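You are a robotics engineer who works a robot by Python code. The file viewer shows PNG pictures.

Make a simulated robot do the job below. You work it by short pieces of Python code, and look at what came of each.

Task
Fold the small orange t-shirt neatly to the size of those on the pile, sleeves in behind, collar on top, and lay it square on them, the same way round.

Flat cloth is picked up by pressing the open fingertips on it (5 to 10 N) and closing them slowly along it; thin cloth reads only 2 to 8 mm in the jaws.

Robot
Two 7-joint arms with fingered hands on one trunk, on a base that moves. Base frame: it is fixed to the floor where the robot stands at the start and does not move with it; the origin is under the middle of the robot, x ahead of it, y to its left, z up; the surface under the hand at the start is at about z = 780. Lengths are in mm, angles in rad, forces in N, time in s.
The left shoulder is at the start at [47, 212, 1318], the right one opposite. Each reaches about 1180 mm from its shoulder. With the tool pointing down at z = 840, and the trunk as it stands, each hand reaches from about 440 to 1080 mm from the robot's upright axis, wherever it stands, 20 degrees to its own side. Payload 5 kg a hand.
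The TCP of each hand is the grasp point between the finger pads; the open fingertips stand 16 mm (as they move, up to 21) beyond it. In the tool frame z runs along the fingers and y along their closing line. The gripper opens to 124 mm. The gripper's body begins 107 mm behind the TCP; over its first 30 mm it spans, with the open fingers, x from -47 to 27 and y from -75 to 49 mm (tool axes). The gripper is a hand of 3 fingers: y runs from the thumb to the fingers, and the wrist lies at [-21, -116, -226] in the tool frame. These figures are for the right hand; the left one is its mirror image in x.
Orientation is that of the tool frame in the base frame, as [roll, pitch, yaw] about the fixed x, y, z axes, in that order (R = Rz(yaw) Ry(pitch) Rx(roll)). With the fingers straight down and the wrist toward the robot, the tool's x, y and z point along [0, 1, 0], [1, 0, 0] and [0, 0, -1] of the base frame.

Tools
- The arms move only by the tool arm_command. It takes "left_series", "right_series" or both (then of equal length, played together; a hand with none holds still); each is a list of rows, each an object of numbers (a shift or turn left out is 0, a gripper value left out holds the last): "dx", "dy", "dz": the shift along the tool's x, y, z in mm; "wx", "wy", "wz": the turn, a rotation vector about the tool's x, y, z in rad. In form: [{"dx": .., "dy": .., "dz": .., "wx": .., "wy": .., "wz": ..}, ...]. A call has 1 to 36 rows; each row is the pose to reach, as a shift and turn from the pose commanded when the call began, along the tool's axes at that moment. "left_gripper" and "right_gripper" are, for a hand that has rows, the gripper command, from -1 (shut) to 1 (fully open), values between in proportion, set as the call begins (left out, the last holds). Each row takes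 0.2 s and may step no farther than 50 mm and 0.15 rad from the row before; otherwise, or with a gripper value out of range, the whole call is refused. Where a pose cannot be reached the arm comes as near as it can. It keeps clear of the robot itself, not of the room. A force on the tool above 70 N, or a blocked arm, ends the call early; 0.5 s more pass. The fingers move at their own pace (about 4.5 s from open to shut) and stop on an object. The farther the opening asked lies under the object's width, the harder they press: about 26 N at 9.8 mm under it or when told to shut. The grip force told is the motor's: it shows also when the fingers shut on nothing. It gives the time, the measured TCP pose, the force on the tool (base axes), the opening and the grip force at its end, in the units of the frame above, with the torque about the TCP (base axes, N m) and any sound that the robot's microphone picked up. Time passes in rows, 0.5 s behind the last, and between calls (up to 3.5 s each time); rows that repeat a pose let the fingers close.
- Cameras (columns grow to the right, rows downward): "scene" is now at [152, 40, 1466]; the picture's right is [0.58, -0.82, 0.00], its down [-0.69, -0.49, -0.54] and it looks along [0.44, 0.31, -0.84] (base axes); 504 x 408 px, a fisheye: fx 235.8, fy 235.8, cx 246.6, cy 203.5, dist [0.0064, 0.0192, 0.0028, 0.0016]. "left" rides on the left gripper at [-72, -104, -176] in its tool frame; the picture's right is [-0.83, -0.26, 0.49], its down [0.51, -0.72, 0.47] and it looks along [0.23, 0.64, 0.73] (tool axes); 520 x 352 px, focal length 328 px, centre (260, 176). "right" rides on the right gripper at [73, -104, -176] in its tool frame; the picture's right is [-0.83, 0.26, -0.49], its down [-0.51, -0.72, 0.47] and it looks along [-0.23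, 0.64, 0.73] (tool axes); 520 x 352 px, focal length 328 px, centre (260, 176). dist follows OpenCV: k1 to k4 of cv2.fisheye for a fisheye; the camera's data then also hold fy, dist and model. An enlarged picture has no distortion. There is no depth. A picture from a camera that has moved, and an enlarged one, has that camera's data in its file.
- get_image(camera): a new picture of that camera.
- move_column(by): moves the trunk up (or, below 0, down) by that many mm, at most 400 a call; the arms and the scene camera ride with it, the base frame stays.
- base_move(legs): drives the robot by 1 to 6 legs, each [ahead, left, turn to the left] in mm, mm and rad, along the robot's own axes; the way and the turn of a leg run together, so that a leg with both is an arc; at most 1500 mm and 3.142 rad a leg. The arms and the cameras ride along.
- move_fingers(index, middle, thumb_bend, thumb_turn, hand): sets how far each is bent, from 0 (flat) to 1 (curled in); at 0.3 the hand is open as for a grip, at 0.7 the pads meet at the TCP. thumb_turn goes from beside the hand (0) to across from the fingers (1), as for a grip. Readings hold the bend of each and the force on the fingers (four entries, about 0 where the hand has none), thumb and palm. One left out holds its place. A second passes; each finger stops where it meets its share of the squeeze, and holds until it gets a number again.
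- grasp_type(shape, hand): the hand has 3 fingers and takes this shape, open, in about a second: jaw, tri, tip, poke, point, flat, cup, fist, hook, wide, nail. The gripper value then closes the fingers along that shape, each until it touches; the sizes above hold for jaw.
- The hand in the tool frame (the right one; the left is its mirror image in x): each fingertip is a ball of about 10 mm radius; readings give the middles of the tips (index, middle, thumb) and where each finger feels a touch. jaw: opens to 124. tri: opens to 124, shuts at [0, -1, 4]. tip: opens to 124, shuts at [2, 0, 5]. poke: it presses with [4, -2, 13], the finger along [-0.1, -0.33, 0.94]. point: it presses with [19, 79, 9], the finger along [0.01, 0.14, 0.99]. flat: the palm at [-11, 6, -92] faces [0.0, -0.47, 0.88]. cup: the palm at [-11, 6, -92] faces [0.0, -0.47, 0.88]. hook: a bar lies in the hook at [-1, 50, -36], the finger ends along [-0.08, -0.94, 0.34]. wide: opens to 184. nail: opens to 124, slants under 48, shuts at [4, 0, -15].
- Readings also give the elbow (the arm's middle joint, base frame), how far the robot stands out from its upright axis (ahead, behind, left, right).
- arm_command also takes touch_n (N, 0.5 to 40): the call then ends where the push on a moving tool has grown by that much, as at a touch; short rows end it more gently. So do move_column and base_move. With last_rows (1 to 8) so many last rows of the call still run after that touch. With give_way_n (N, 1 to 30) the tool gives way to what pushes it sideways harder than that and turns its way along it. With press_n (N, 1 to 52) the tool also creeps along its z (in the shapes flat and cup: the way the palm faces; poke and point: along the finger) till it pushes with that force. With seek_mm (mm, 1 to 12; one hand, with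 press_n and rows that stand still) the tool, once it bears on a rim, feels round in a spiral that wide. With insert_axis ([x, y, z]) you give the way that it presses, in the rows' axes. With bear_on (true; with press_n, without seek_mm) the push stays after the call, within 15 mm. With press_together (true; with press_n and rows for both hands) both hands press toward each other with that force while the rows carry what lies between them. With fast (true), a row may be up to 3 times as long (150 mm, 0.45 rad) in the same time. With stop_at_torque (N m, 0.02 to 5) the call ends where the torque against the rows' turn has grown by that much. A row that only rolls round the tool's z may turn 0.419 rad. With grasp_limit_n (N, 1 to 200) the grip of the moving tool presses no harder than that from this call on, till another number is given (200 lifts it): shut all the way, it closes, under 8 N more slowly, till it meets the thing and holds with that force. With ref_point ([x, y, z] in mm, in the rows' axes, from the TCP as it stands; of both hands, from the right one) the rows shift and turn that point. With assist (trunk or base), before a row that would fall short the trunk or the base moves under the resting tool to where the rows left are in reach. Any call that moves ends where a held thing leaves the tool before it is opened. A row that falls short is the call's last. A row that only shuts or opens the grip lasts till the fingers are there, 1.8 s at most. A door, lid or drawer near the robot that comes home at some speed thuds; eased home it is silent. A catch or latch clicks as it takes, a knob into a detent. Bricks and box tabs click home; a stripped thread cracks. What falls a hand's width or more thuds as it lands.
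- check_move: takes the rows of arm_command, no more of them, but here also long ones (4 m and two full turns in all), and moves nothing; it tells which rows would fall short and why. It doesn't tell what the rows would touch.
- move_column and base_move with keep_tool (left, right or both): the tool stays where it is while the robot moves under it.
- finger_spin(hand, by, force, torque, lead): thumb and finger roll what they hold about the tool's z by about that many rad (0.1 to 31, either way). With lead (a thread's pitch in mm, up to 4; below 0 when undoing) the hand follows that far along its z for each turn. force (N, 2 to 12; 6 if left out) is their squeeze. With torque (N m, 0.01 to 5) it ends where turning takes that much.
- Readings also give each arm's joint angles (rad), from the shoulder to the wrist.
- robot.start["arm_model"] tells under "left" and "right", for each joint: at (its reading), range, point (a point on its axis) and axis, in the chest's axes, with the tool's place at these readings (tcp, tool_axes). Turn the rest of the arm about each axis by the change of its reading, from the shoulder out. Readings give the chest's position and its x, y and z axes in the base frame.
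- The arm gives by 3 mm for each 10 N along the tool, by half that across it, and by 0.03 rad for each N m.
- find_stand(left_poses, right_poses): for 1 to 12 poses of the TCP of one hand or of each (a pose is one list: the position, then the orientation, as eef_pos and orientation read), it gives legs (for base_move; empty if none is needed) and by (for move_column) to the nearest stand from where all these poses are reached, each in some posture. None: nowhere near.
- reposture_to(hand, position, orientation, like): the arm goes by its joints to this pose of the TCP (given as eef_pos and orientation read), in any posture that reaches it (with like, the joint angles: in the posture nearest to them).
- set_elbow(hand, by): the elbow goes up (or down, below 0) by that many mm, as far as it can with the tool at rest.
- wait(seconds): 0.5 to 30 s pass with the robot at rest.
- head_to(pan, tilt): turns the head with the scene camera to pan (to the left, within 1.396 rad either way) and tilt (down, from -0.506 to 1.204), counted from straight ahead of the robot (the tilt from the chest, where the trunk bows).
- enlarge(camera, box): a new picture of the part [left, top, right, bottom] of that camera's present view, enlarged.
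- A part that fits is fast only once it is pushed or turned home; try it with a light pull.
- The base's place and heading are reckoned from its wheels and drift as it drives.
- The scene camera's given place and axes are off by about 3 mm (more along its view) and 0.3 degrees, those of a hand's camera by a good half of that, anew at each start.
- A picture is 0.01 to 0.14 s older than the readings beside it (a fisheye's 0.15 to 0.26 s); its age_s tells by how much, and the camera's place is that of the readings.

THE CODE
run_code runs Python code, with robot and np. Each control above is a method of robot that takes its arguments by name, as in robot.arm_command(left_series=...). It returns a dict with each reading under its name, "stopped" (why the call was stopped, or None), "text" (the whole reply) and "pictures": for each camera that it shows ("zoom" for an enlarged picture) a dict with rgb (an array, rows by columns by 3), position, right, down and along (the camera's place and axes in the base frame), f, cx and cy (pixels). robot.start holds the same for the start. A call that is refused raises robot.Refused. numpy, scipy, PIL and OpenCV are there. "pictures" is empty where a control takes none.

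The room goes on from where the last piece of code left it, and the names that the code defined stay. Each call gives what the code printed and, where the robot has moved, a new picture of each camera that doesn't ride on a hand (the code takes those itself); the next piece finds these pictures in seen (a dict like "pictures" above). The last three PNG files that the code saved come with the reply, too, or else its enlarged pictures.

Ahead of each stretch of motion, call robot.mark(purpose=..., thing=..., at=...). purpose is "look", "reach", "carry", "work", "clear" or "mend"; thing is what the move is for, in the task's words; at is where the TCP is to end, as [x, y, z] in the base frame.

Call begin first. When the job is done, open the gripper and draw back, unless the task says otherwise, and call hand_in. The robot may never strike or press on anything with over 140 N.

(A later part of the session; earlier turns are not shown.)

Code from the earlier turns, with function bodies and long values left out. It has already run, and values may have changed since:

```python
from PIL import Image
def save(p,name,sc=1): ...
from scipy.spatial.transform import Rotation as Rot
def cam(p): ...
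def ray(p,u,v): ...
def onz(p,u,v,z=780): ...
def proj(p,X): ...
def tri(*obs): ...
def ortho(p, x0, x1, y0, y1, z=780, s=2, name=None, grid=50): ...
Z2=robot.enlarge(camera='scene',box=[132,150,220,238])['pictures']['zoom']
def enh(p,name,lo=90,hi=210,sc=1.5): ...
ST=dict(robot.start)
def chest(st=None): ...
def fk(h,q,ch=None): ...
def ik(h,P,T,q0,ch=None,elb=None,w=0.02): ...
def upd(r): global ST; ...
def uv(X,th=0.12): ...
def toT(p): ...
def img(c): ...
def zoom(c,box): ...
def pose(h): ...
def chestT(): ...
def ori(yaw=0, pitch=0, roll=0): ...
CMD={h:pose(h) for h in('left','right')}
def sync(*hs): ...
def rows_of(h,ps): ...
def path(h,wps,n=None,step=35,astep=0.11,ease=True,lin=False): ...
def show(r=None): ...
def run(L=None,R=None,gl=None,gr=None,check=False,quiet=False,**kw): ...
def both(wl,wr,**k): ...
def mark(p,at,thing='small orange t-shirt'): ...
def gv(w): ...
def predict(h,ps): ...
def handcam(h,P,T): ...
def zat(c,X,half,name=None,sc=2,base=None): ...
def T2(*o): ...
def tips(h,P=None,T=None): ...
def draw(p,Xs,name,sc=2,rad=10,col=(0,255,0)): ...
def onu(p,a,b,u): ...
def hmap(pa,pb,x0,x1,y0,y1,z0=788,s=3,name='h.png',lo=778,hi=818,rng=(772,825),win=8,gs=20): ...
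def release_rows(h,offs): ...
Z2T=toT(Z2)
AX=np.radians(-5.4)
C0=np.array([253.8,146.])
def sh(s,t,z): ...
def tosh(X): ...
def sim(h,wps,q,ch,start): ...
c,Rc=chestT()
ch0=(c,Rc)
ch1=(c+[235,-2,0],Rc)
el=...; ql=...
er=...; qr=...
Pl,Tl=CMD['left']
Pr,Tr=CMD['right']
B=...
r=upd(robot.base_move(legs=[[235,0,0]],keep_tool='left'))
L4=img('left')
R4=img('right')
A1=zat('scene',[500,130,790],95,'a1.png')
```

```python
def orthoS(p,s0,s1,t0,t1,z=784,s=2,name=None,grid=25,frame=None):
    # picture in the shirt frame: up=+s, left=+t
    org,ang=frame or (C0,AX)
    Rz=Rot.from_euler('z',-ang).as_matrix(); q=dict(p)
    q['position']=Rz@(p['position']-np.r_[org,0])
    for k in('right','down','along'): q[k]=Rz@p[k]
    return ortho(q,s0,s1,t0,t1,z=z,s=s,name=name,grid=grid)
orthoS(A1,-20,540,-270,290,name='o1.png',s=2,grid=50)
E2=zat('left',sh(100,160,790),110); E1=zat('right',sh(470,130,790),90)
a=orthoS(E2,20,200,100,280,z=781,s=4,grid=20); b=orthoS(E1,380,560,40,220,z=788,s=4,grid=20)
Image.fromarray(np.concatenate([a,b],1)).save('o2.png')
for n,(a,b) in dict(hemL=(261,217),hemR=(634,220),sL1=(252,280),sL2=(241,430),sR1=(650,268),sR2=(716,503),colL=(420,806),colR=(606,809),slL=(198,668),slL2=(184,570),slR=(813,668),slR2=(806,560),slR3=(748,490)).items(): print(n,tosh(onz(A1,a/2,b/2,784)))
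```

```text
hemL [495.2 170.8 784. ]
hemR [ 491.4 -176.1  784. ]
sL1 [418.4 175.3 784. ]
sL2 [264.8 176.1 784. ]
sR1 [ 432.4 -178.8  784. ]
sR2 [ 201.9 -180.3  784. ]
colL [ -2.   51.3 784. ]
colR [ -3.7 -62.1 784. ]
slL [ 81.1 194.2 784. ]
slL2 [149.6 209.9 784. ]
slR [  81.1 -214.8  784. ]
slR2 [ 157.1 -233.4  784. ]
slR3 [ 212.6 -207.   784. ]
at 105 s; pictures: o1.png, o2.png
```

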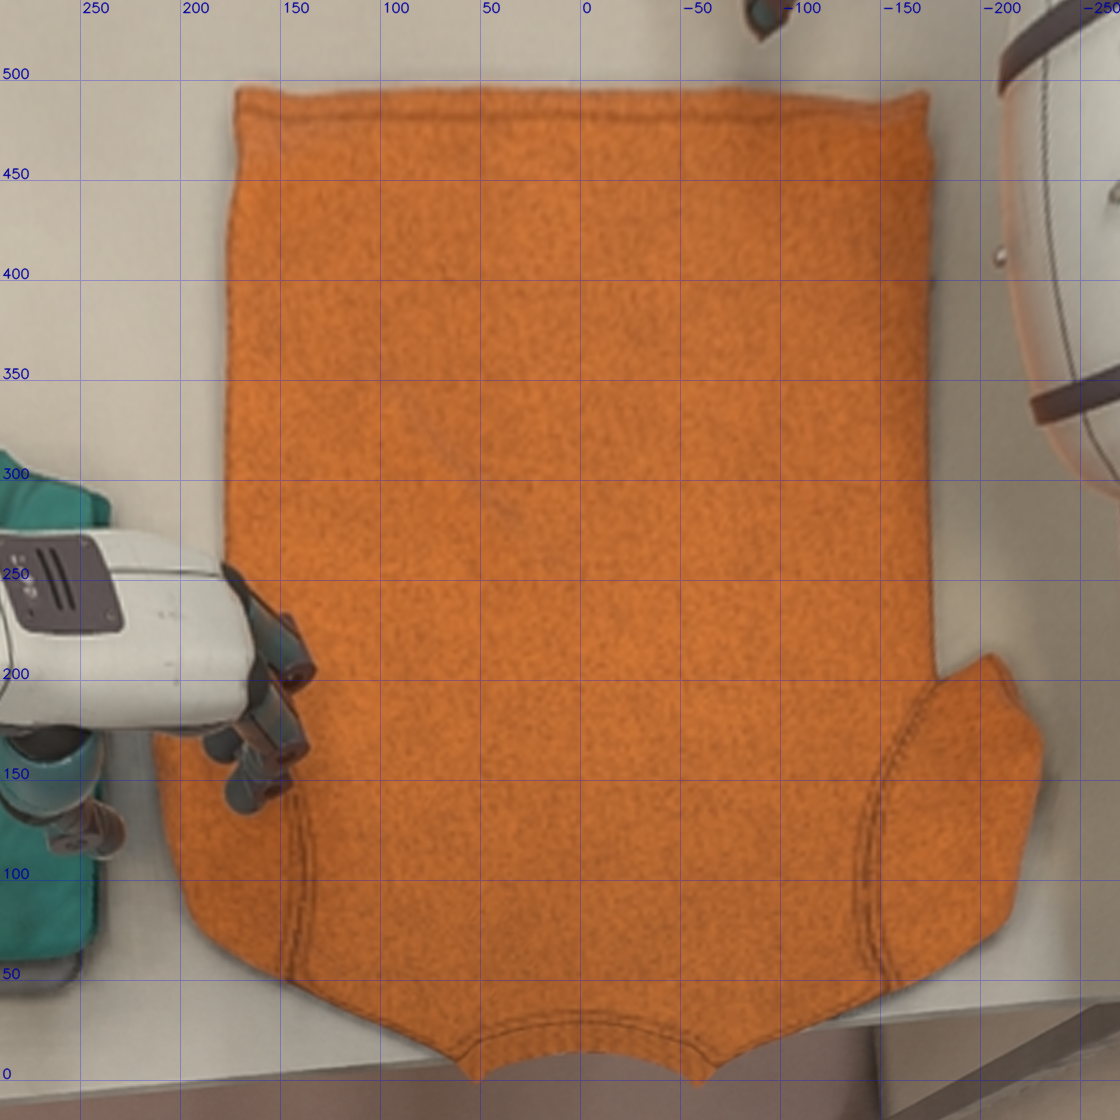

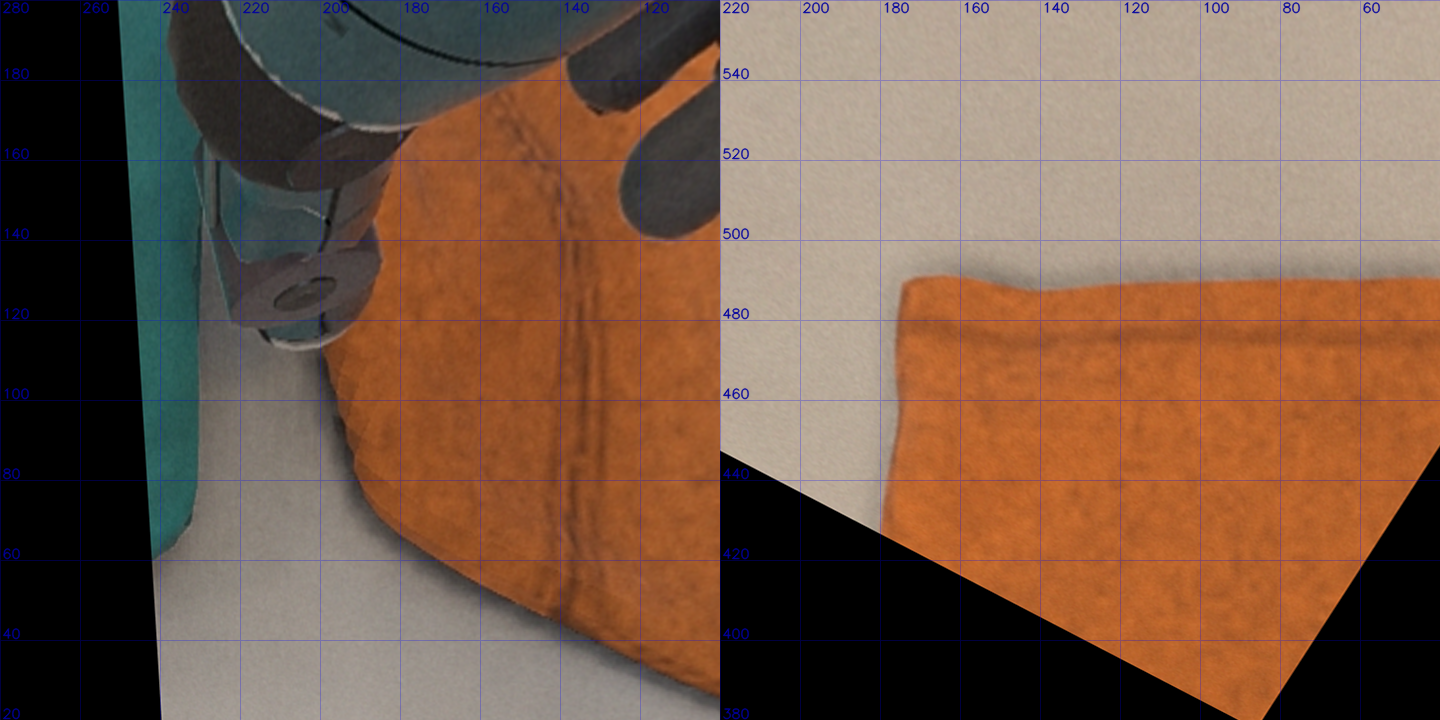

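```python
OL=ori(-80); OR=ori(62)
B=both([(sh(96,178,835),OL),(sh(95,176,806),OL)],[(sh(470,70,875),ori(42)),(sh(472,148,840),OR),(sh(472,153,810),OR)],step=26,astep=0.12)
run(**B,check=True)
mark('reach',sh(472,153,800))
r=run(**B,gl=gv(37),gr=gv(41))
print(tosh(tips('left')[0]),tosh(tips('left')[2]),tosh(tips('right')[0]),tosh(tips('right')[2]))
E2=zat('left',sh(95,176,795),80); E1=zat('right',sh(472,153,795),80)
draw(E2,tips('left')-[0,0,12],'e2.png'); draw(E1,tips('right')-[0,0,10],'e1.png')
```

```text
every row is in reach
left fingertips at the last pose, as now bent (base frame): [[326.0, 320.0, 801.0], [350.0, 327.0, 801.0], [316.0, 385.0, 802.0]]
right fingertips at the last pose, as now bent (base frame): [[707.0, 372.0, 805.0], [729.0, 363.0, 805.0], [691.0, 308.0, 807.0]]
t 107.7 stopped None | ["left joints allow a turn about the tool's z of: [3.84, -2.443]", "right joints allow a turn about the tool's z of: [3.316, -1.222]"]
left P [365.7 312.2 806.3] cmd [364.9 312.3 806. ] aerr 0.004 w 36.1 gf 0.1 F [0.3 0.3 0.4] elb [ 149.2  817.1 1015. ] q [0.784, 0.829, -0.997, 2.19, 1.009, -1.042, -0.321]
right P [738.6 254.2 809.8] cmd [738.1 253.9 810. ] aerr 0.003 w 41.6 gf 0.0 F [-0.2 -0.2  0.2] elb [297.1 -24.1 976.1] q [1.031, 0.213, -0.552, 1.25, 0.901, -1.264, -0.675]
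[ 94.9 146.4 801.6] [ 87.4 203.6 801.9] [477.1 184.1 805.2] [460.6 124.9 806.1]
at 108 s; pictures: scene, e2.png, e1.png
```

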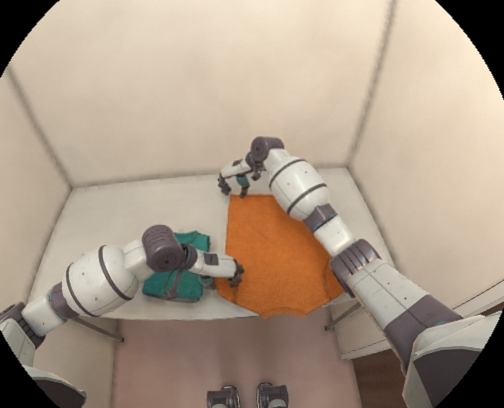

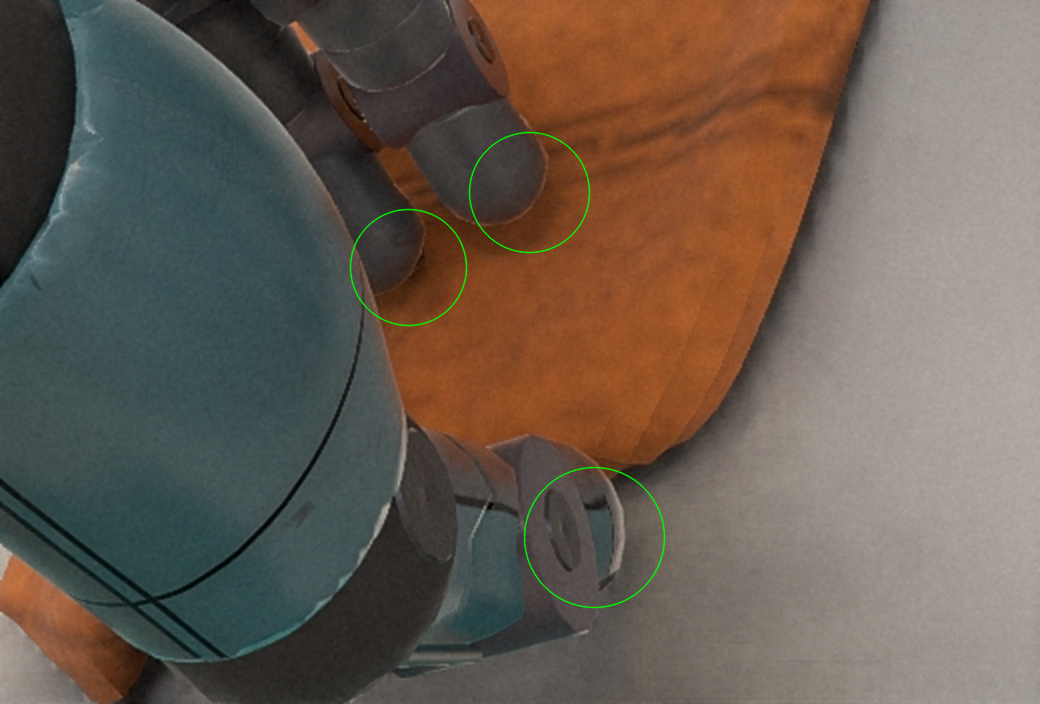

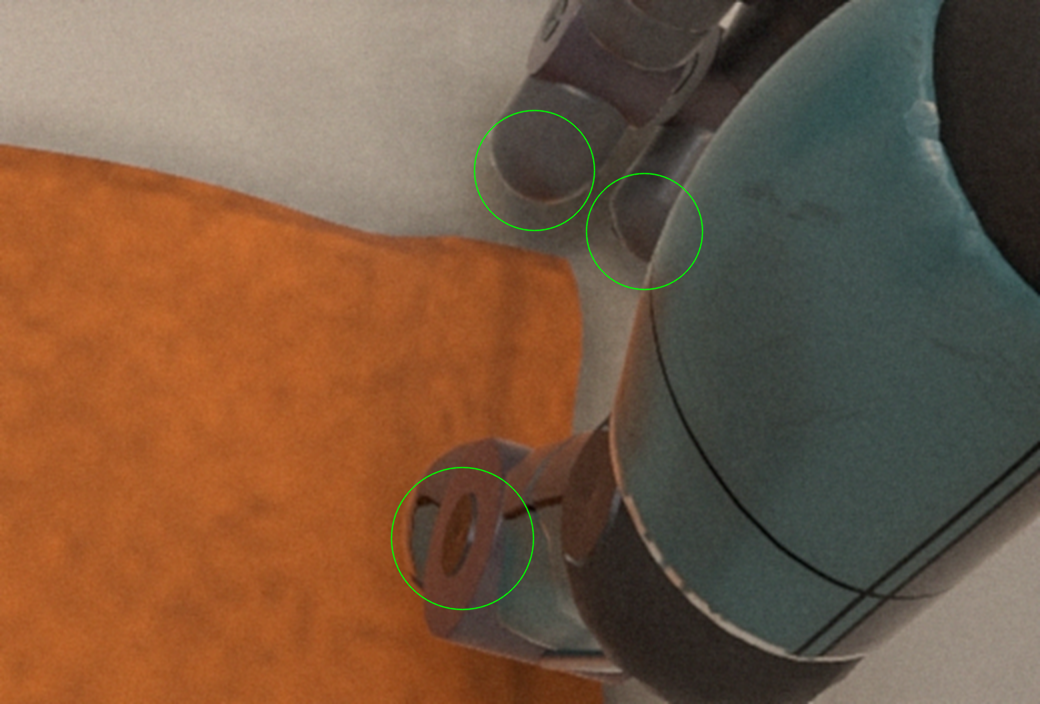

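```python
mark('work',sh(462,133,800))
L=path('left',[sh(95,176,795)],n=3); R=path('right',[sh(469,151,801)],n=3)
r=run(L=L+[L[-1]]*2,R=R+[R[-1]]*2,press_n=5)
def close_rows(h,w,sign,n=10,k=7):
    P,T=CMD[h]; y=T[:,1].copy(); y[2]=0; y/=np.linalg.norm(y)
    return [(P+sign*y*(w/2)*min(1,(i+1)/k),T) for i in range(n)]
r=run(L=close_rows('left',36,+1),R=close_rows('right',40,-1),gl=-1,gr=-1,press_n=5)
print(ST['left_fingertips'],ST['right_fingertips'],tosh(pose('left')[0]),tosh(pose('right')[0]))
E2=zat('left',pose('left')[0],80,'e2.png'); E1=zat('right',pose('right')[0],80,'e1.png')
A1=zat('scene',[500,130,790],95,'a1.png')
```

```text
t 109.2 stopped None | ["left joints allow a turn about the tool's z of: [3.84, -2.443]", "right joints allow a turn about the tool's z of: [3.316, -1.222]"]
left P [365.  312.3 793.6] cmd [365.  312.3 793.6] aerr 0.0 w 36.1 gf 0.0 F [1.1 0.3 6.5] elb [ 145.   815.8 1010.8] q [0.766, 0.827, -1.002, 2.171, 1.0, -1.016, -0.339]
right P [735.7 252.7 799.5] cmd [735.7 252.7 799.5] aerr 0.0 w 39.9 gf 0.2 F [2.  0.5 8.2] elb [293.2 -23.8 972.9] q [1.021, 0.215, -0.553, 1.243, 0.897, -1.25, -0.682]
t 111.7 stopped None | ["left joints allow a turn about the tool's z of: [3.84, -2.443]", "right joints allow a turn about the tool's z of: [2.094, -1.396]"]
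left P [367.7 293.7 794. ] cmd [367.7 293.7 794. ] aerr 0.0 w 0.0 gf 26.0 F [-0.4  0.3  4.9] elb [ 154.3  800.5 1001.1] q [0.78, 0.784, -1.012, 2.161, 0.974, -1.042, -0.314]
right P [725.9 234.3 800. ] cmd [725.9 234.3 800. ] aerr 0.0 w 0.0 gf 26.3 F [-0.3  0.5  6.3] elb [282.3 -39.6 967. ] q [0.997, 0.246, -0.539, 1.286, 0.911, -1.262, -0.684]
[[-4.5, 7.1, 6.0], [15.2, 6.0, 4.8], [2.7, -10.8, 4.4]] [[9.6, 7.7, 5.6], [-17.7, 2.8, 5.8], [-0.2, -10.5, 3.4]] [ 99.5 157.7 794. ] [461.7 132.3 800. ]
at 113 s; pictures: scene, e2.png, e1.png, a1.png
```

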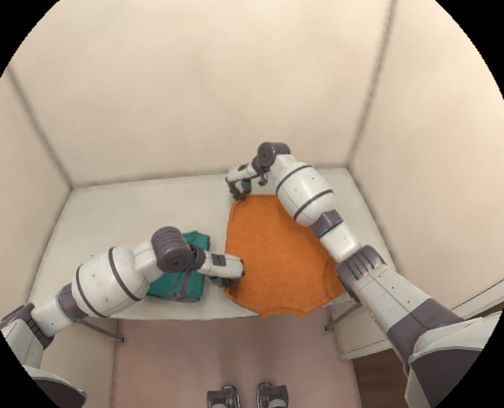

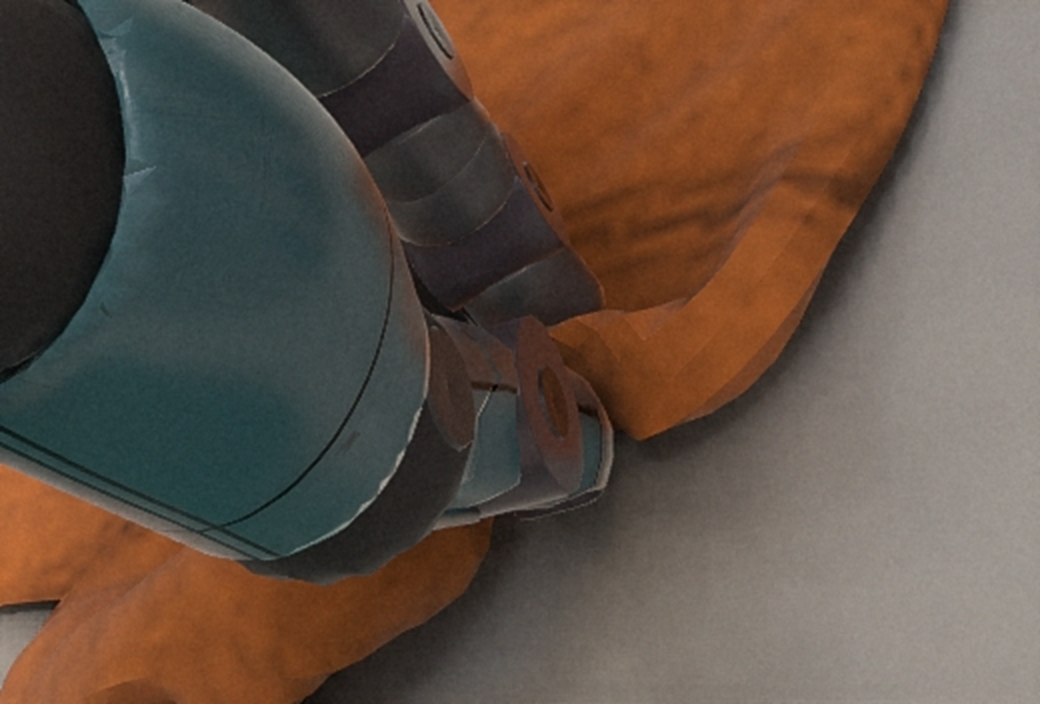

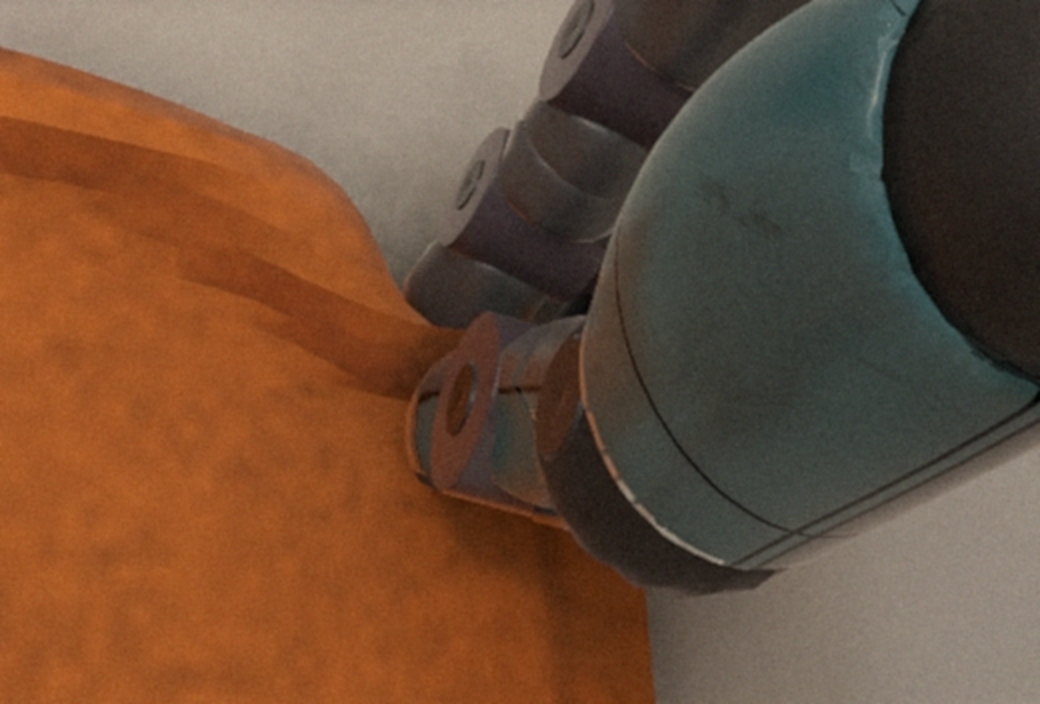

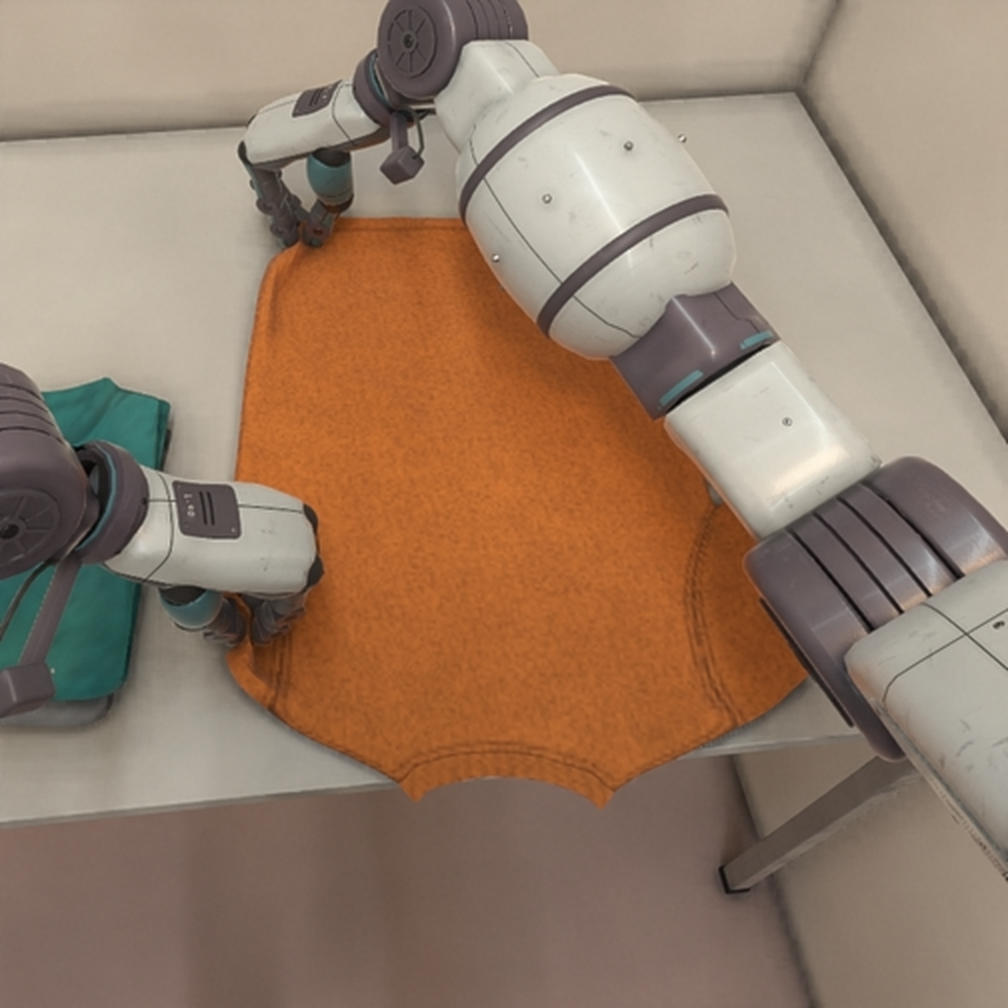

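```python
wl=[(sh(100,154,812),ori(-80,-2)),(sh(100,132,838),ori(-83,-6)),(sh(100,100,848),ori(-87,-12)),(sh(100,66,836),ori(-91,-18)),(sh(100,42,812),ori(-94,-22))]
wr=[(sh(462,130,816),ori(63,2)),(sh(462,114,836),ori(68,7)),(sh(462,90,845),ori(75,13)),(sh(462,65,836),ori(82,20)),(sh(462,48,818),ori(88,24))]
B=both(wl,wr,step=13,astep=0.07); print(len(B['L']))
run(**B,check=True); predict('right',B['R']); predict('left',B['L'])
```

```text
13
every row is in reach
left fingertips at the last pose, as now bent (base frame): [[329.0, 215.0, 801.0], [349.0, 218.0, 802.0], [335.0, 233.0, 809.0]]
right fingertips at the last pose, as now bent (base frame): [[688.0, 242.0, 812.0], [710.0, 240.0, 811.0], [696.0, 226.0, 806.0]]
right 0 [726.  233.6 807.9] [1.0, 0.25, -0.53, 1.3, 0.93, -1.27, -0.7] 0.0 elb [281.4 -42.2 968.3]
right 4 [724.1 212.  838.4] [0.99, 0.29, -0.46, 1.32, 1.11, -1.29, -0.88] 0.0 elb [275.7 -62.6 970. ]
right 8 [720.7 176.  840.6] [0.99, 0.31, -0.37, 1.2, 1.35, -1.37, -1.19] 0.0 elb [274.8 -74.7 973.8]
right 12 [718.3 150.3 818. ] [1.03, 0.3, -0.33, 0.99, 1.49, -1.49, -1.47] 0.0 elb [290.4 -70.  986.4]
left 0 [367.8 292.3 803.4] [0.8, 0.77, -1.01, 2.17, 0.97, -1.08, -0.29] 0.0 elb [ 160.9  796.9 1001.8]
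left 4 [365.4 263.9 840.1] [0.91, 0.67, -1.06, 2.19, 0.97, -1.29, -0.22] 0.0 elb [211.  756.8 998.4]
left 8 [360.4 211.2 840.7] [1.03, 0.48, -1.17, 2.11, 0.93, -1.5, -0.19] 0.0 elb [270.1 676.1 989.6]
left 12 [357.3 178.4 812. ] [1.06, 0.37, -1.26, 2.0, 0.89, -1.56, -0.21] 0.0 elb [289.6 625.6 982.4]
at 113 s; pictures: scene
```

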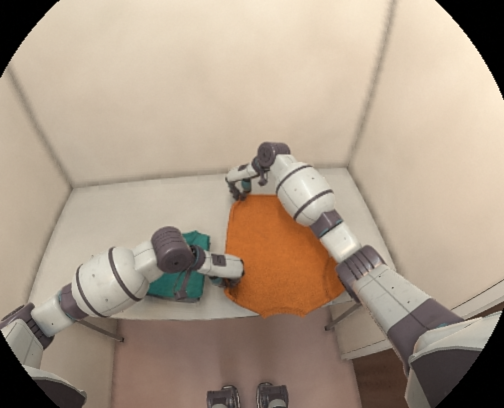

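```python
mark('work',sh(100,42,812))
r=run(**B)
A1=zat('scene',[500,130,790],95,'a1.png')
R4=img('right');L4=img('left')
save({'rgb':np.concatenate([L4['rgb'],R4['rgb']],1)},'hands.png',1.6)
```

```text
t 116.3 stopped None | ["left joints allow a turn about the tool's z of: [2.094, -1.396]", "right joints allow a turn about the tool's z of: [2.269, -1.571]"]
left P [357.8 179.4 809. ] cmd [357.8 179.4 809. ] aerr 0.0 w 0.0 gf 25.7 F [ 0.2 -0.2  0. ] elb [289.6 626.2 980.8] q [1.054, 0.375, -1.262, 2.002, 0.883, -1.557, -0.213]
right P [718.1 150.  814.2] cmd [718.1 150.  814.2] aerr 0.0 w 0.0 gf 25.8 F [-0.1  0.4  0. ] elb [290.6 -71.7 986.1] q [1.03, 0.302, -0.337, 0.991, 1.501, -1.485, -1.471]
at 116 s; pictures: scene, a1.png, hands.png
```

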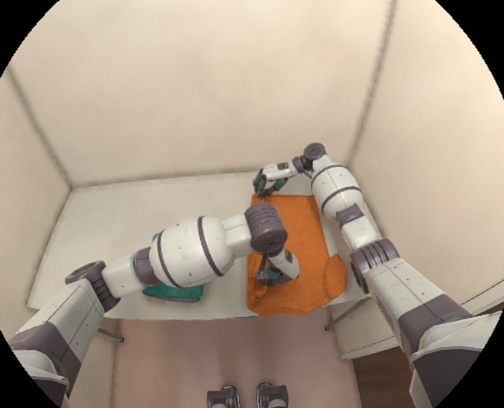

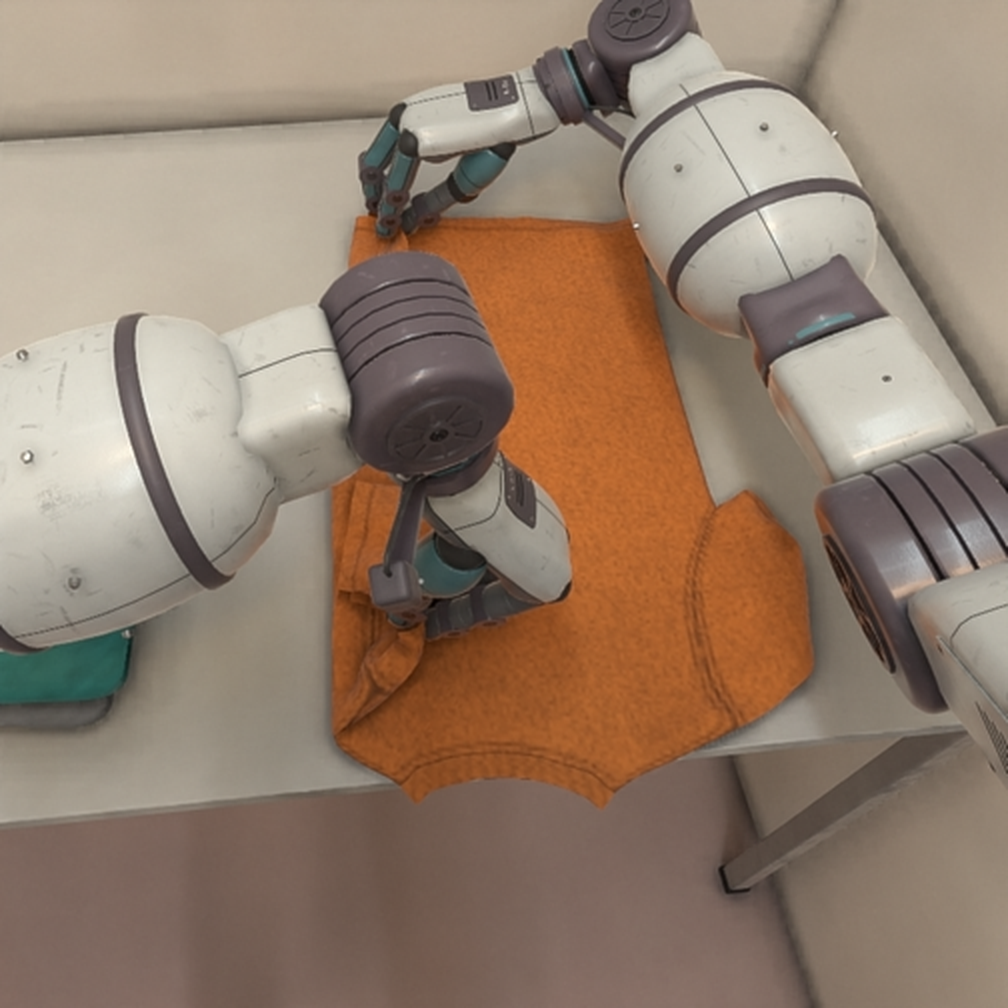

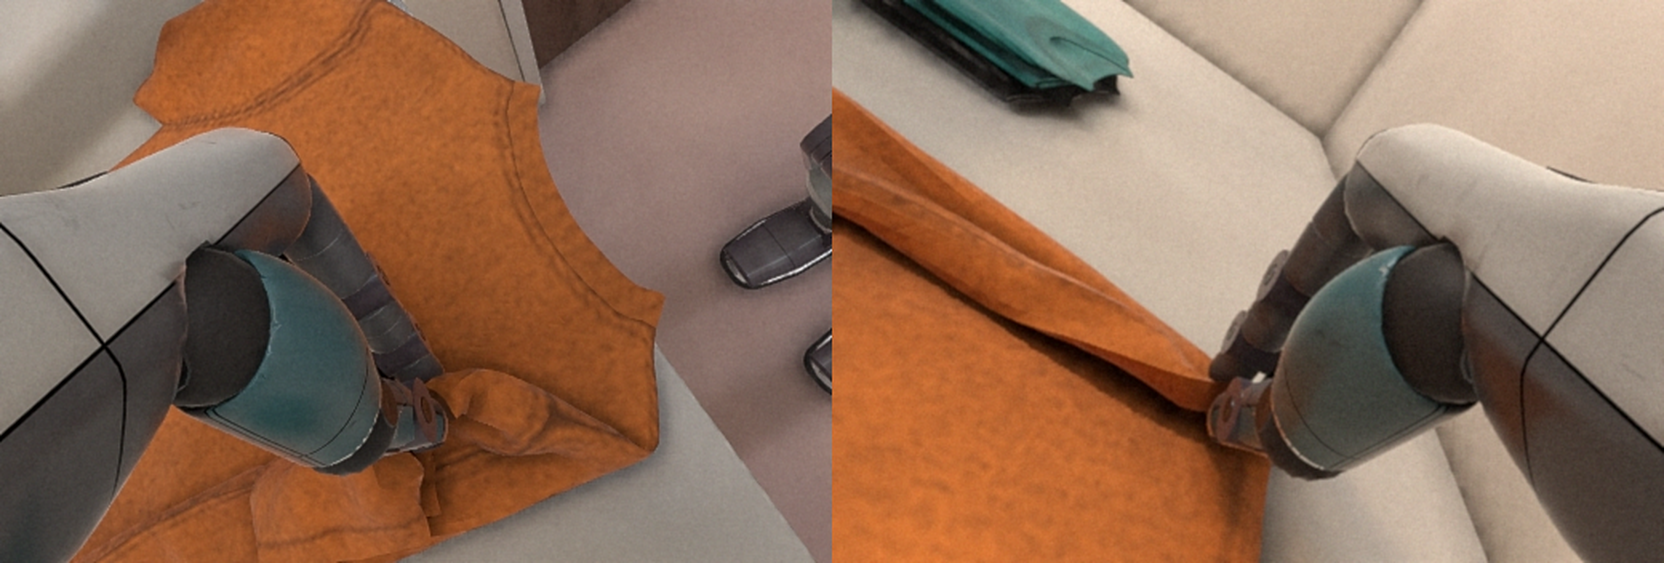

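```python
orthoS(A1,-20,540,-270,290,z=788,name='o1.png',s=2,grid=50)
A2=zat('scene',sh(120,60,795),35,'a2.png')
E2=zat('left',sh(130,80,795),130,'e2.png')
```

```text
at 116 s; pictures: o1.png, a2.png, e2.png
```

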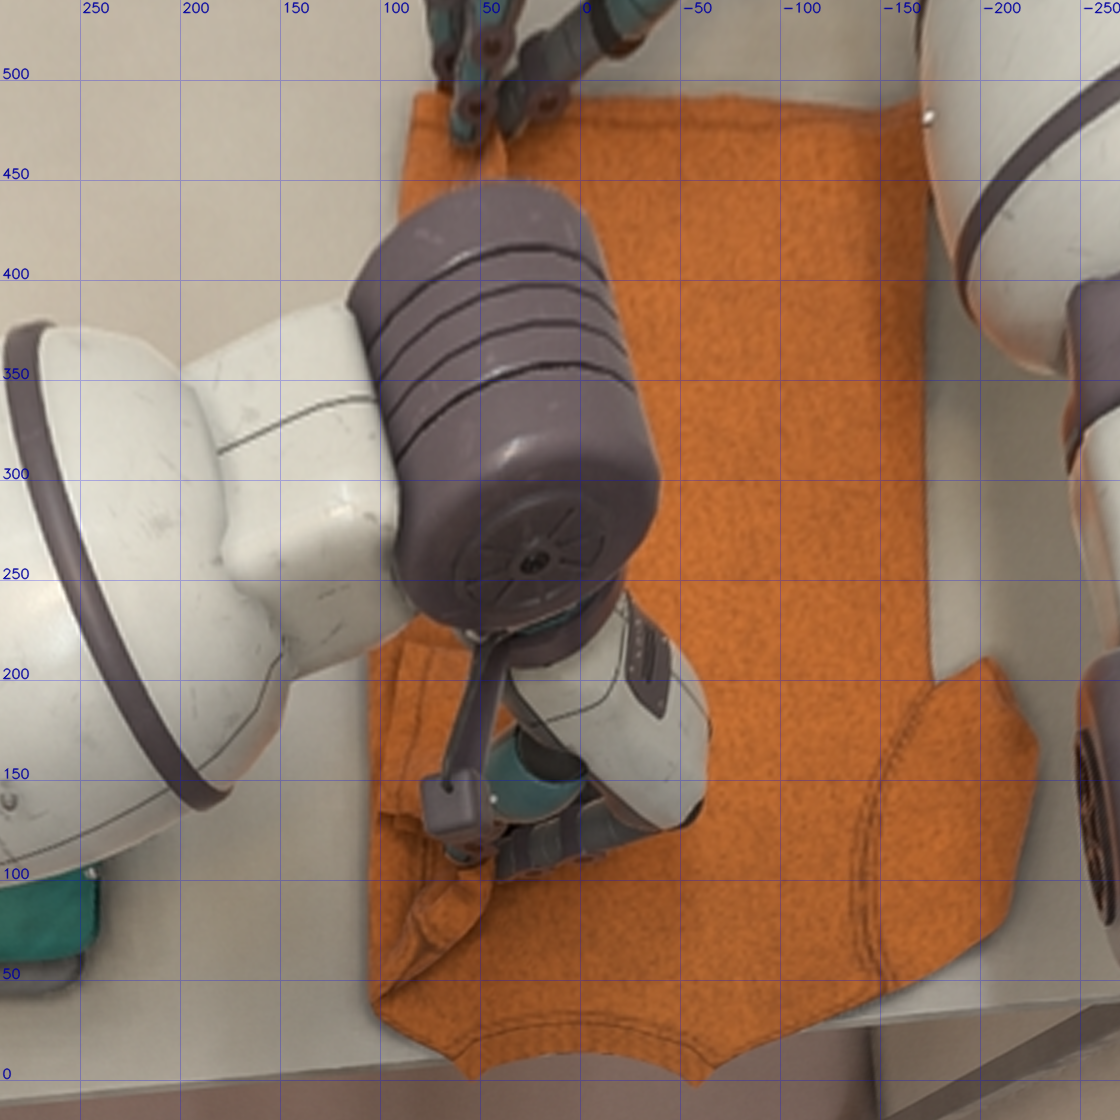

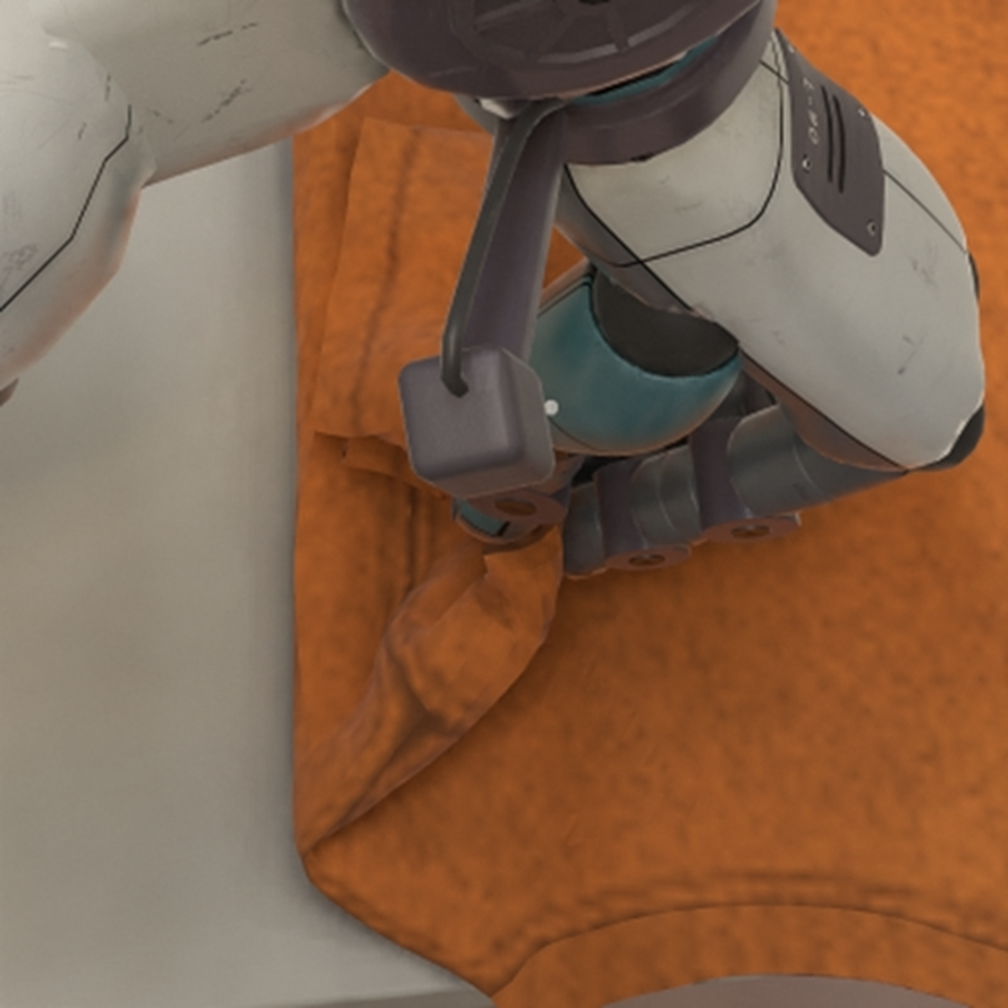

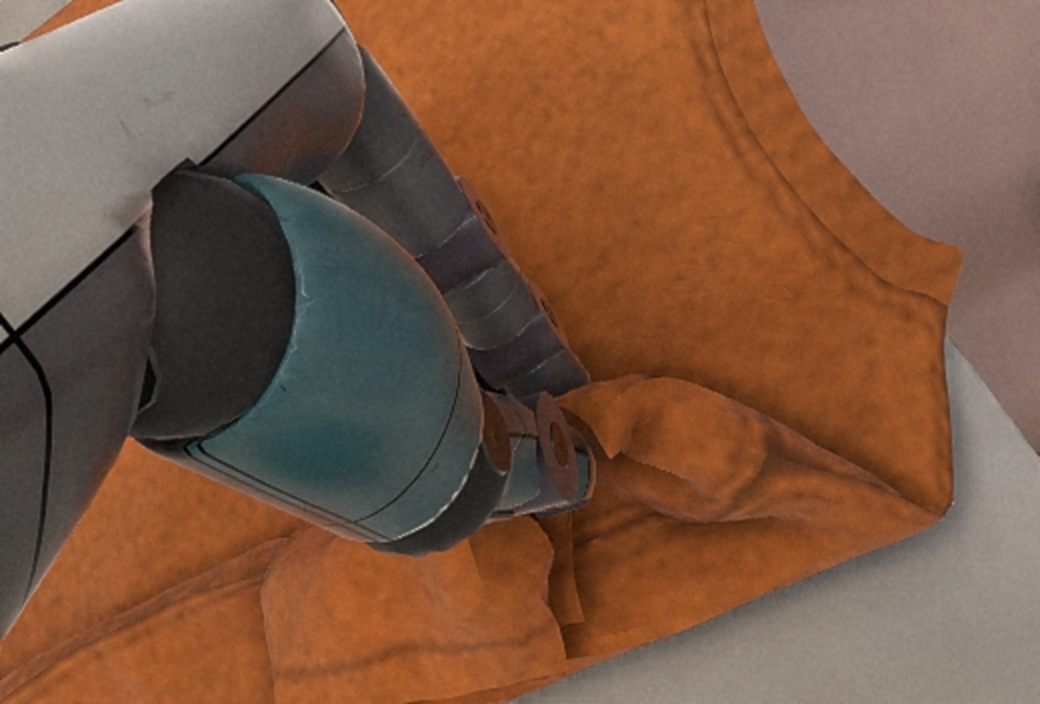

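```python
Tl=CMD['left'][1];Tr=CMD['right'][1]
r=run(**both([sh(100,23,811)],[sh(462,48,815)],step=8),quiet=True)
mark('clear',sh(100,-40,890))
L=[(sh(100,t,z),Tl) for t,z in [(23,812),(22,814),(19,816),(12,817),(2,817),(-10,818),(-22,821),(-32,830),(-38,846),(-40,868),(-38,888)]]
R=[(sh(462,t,z),Tr) for t,z in [(48,817),(47,819),(44,821),(37,822),(27,822),(15,822),(3,824),(-7,833),(-14,849),(-20,870),(-24,890)]]
r=run(L=L,R=R,gl=gv(28),gr=gv(28))
A1=zat('scene',[500,130,790],95,'a1.png')
R4=img('right');L4=img('left')
save({'rgb':np.concatenate([L4['rgb'],R4['rgb']],1)},'hands.png',1.6)
```

```text
t 121.0 stopped None | ["left joints allow a turn about the tool's z of: [2.094, -1.047]", "right joints allow a turn about the tool's z of: [2.094, -1.745]"]
left P [349.8  98.3 888. ] cmd [349.8  98.8 888. ] aerr 0.001 w 31.1 gf 0.0 F [0.6 0.1 0. ] elb [ 345.4  543.  1015. ] q [1.194, 0.199, -1.288, 1.97, 0.963, -1.648, -0.061]
right P [711.4  78.9 890.8] cmd [711.5  78.6 890. ] aerr 0.001 w 29.6 gf 0.0 F [ 0.2 -0.  -0.3] elb [ 285.  -118.6 1003.9] q [1.045, 0.401, -0.279, 1.101, 1.553, -1.595, -1.381]
at 121 s; pictures: scene, a1.png, hands.png
```

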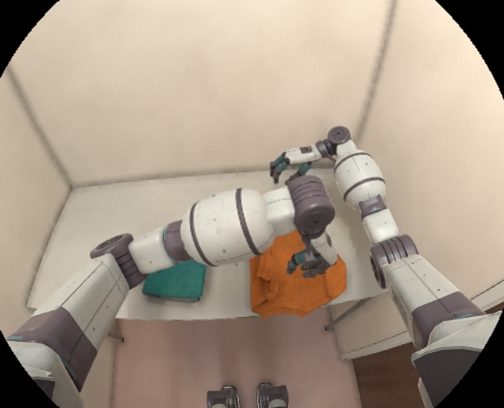

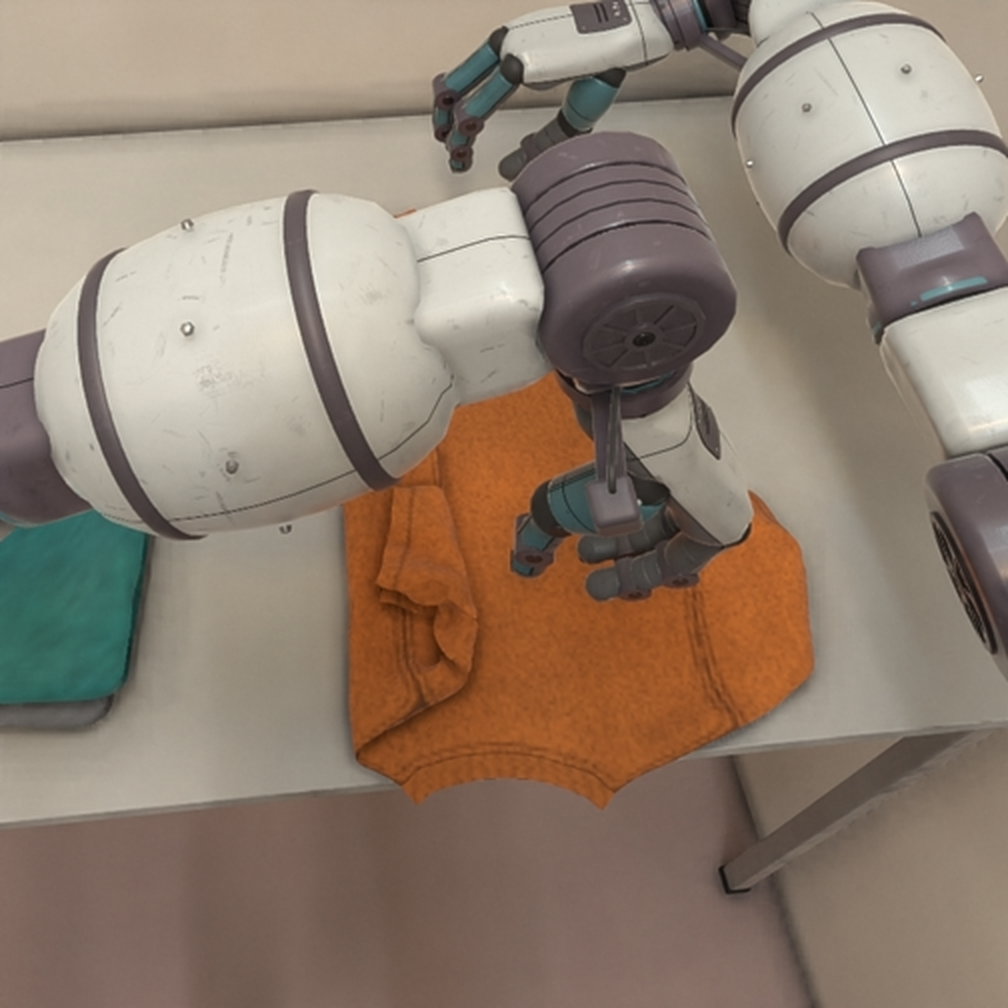

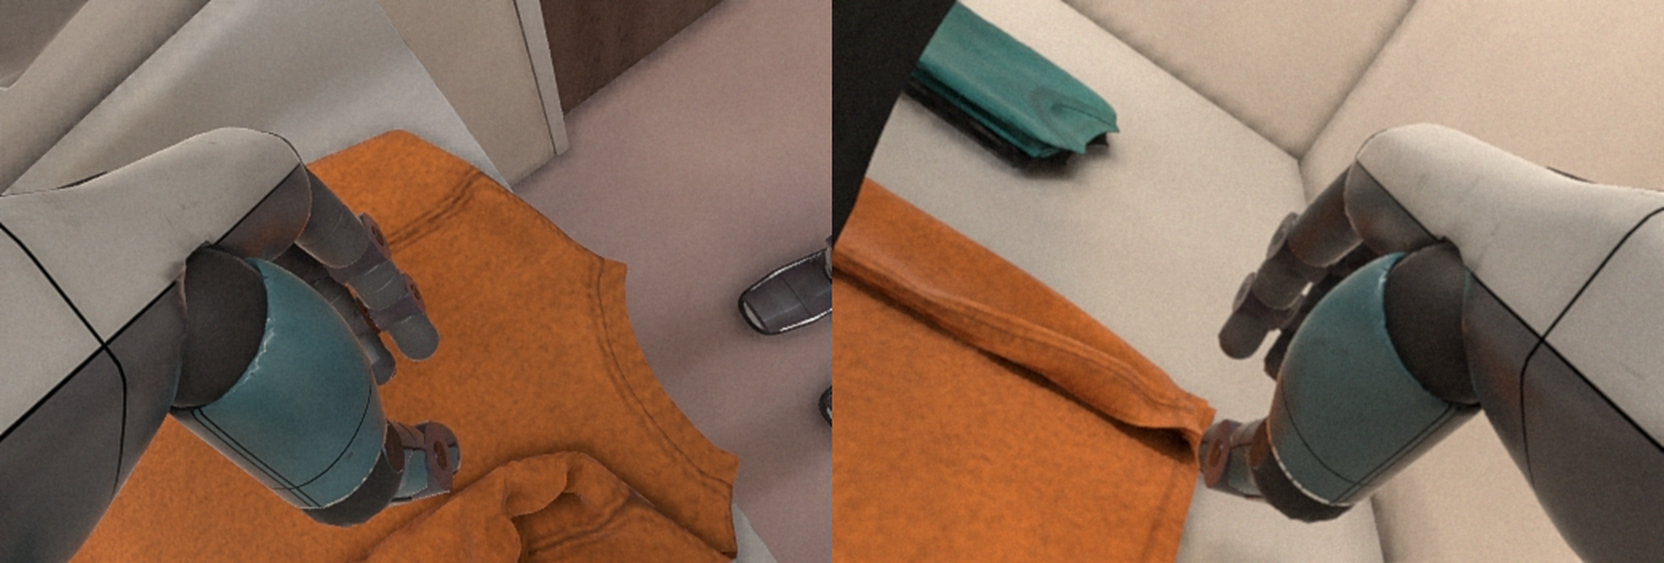

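```python
E1=zat('right',sh(400,50,795),130,'e1.png')
A2=zat('scene',sh(130,50,795),32,'a2.png')
orthoS(img('right'),220,520,-60,140,z=790,s=3,name='o1.png',grid=20)
```

```text
at 121 s; pictures: e1.png, a2.png, o1.png
```

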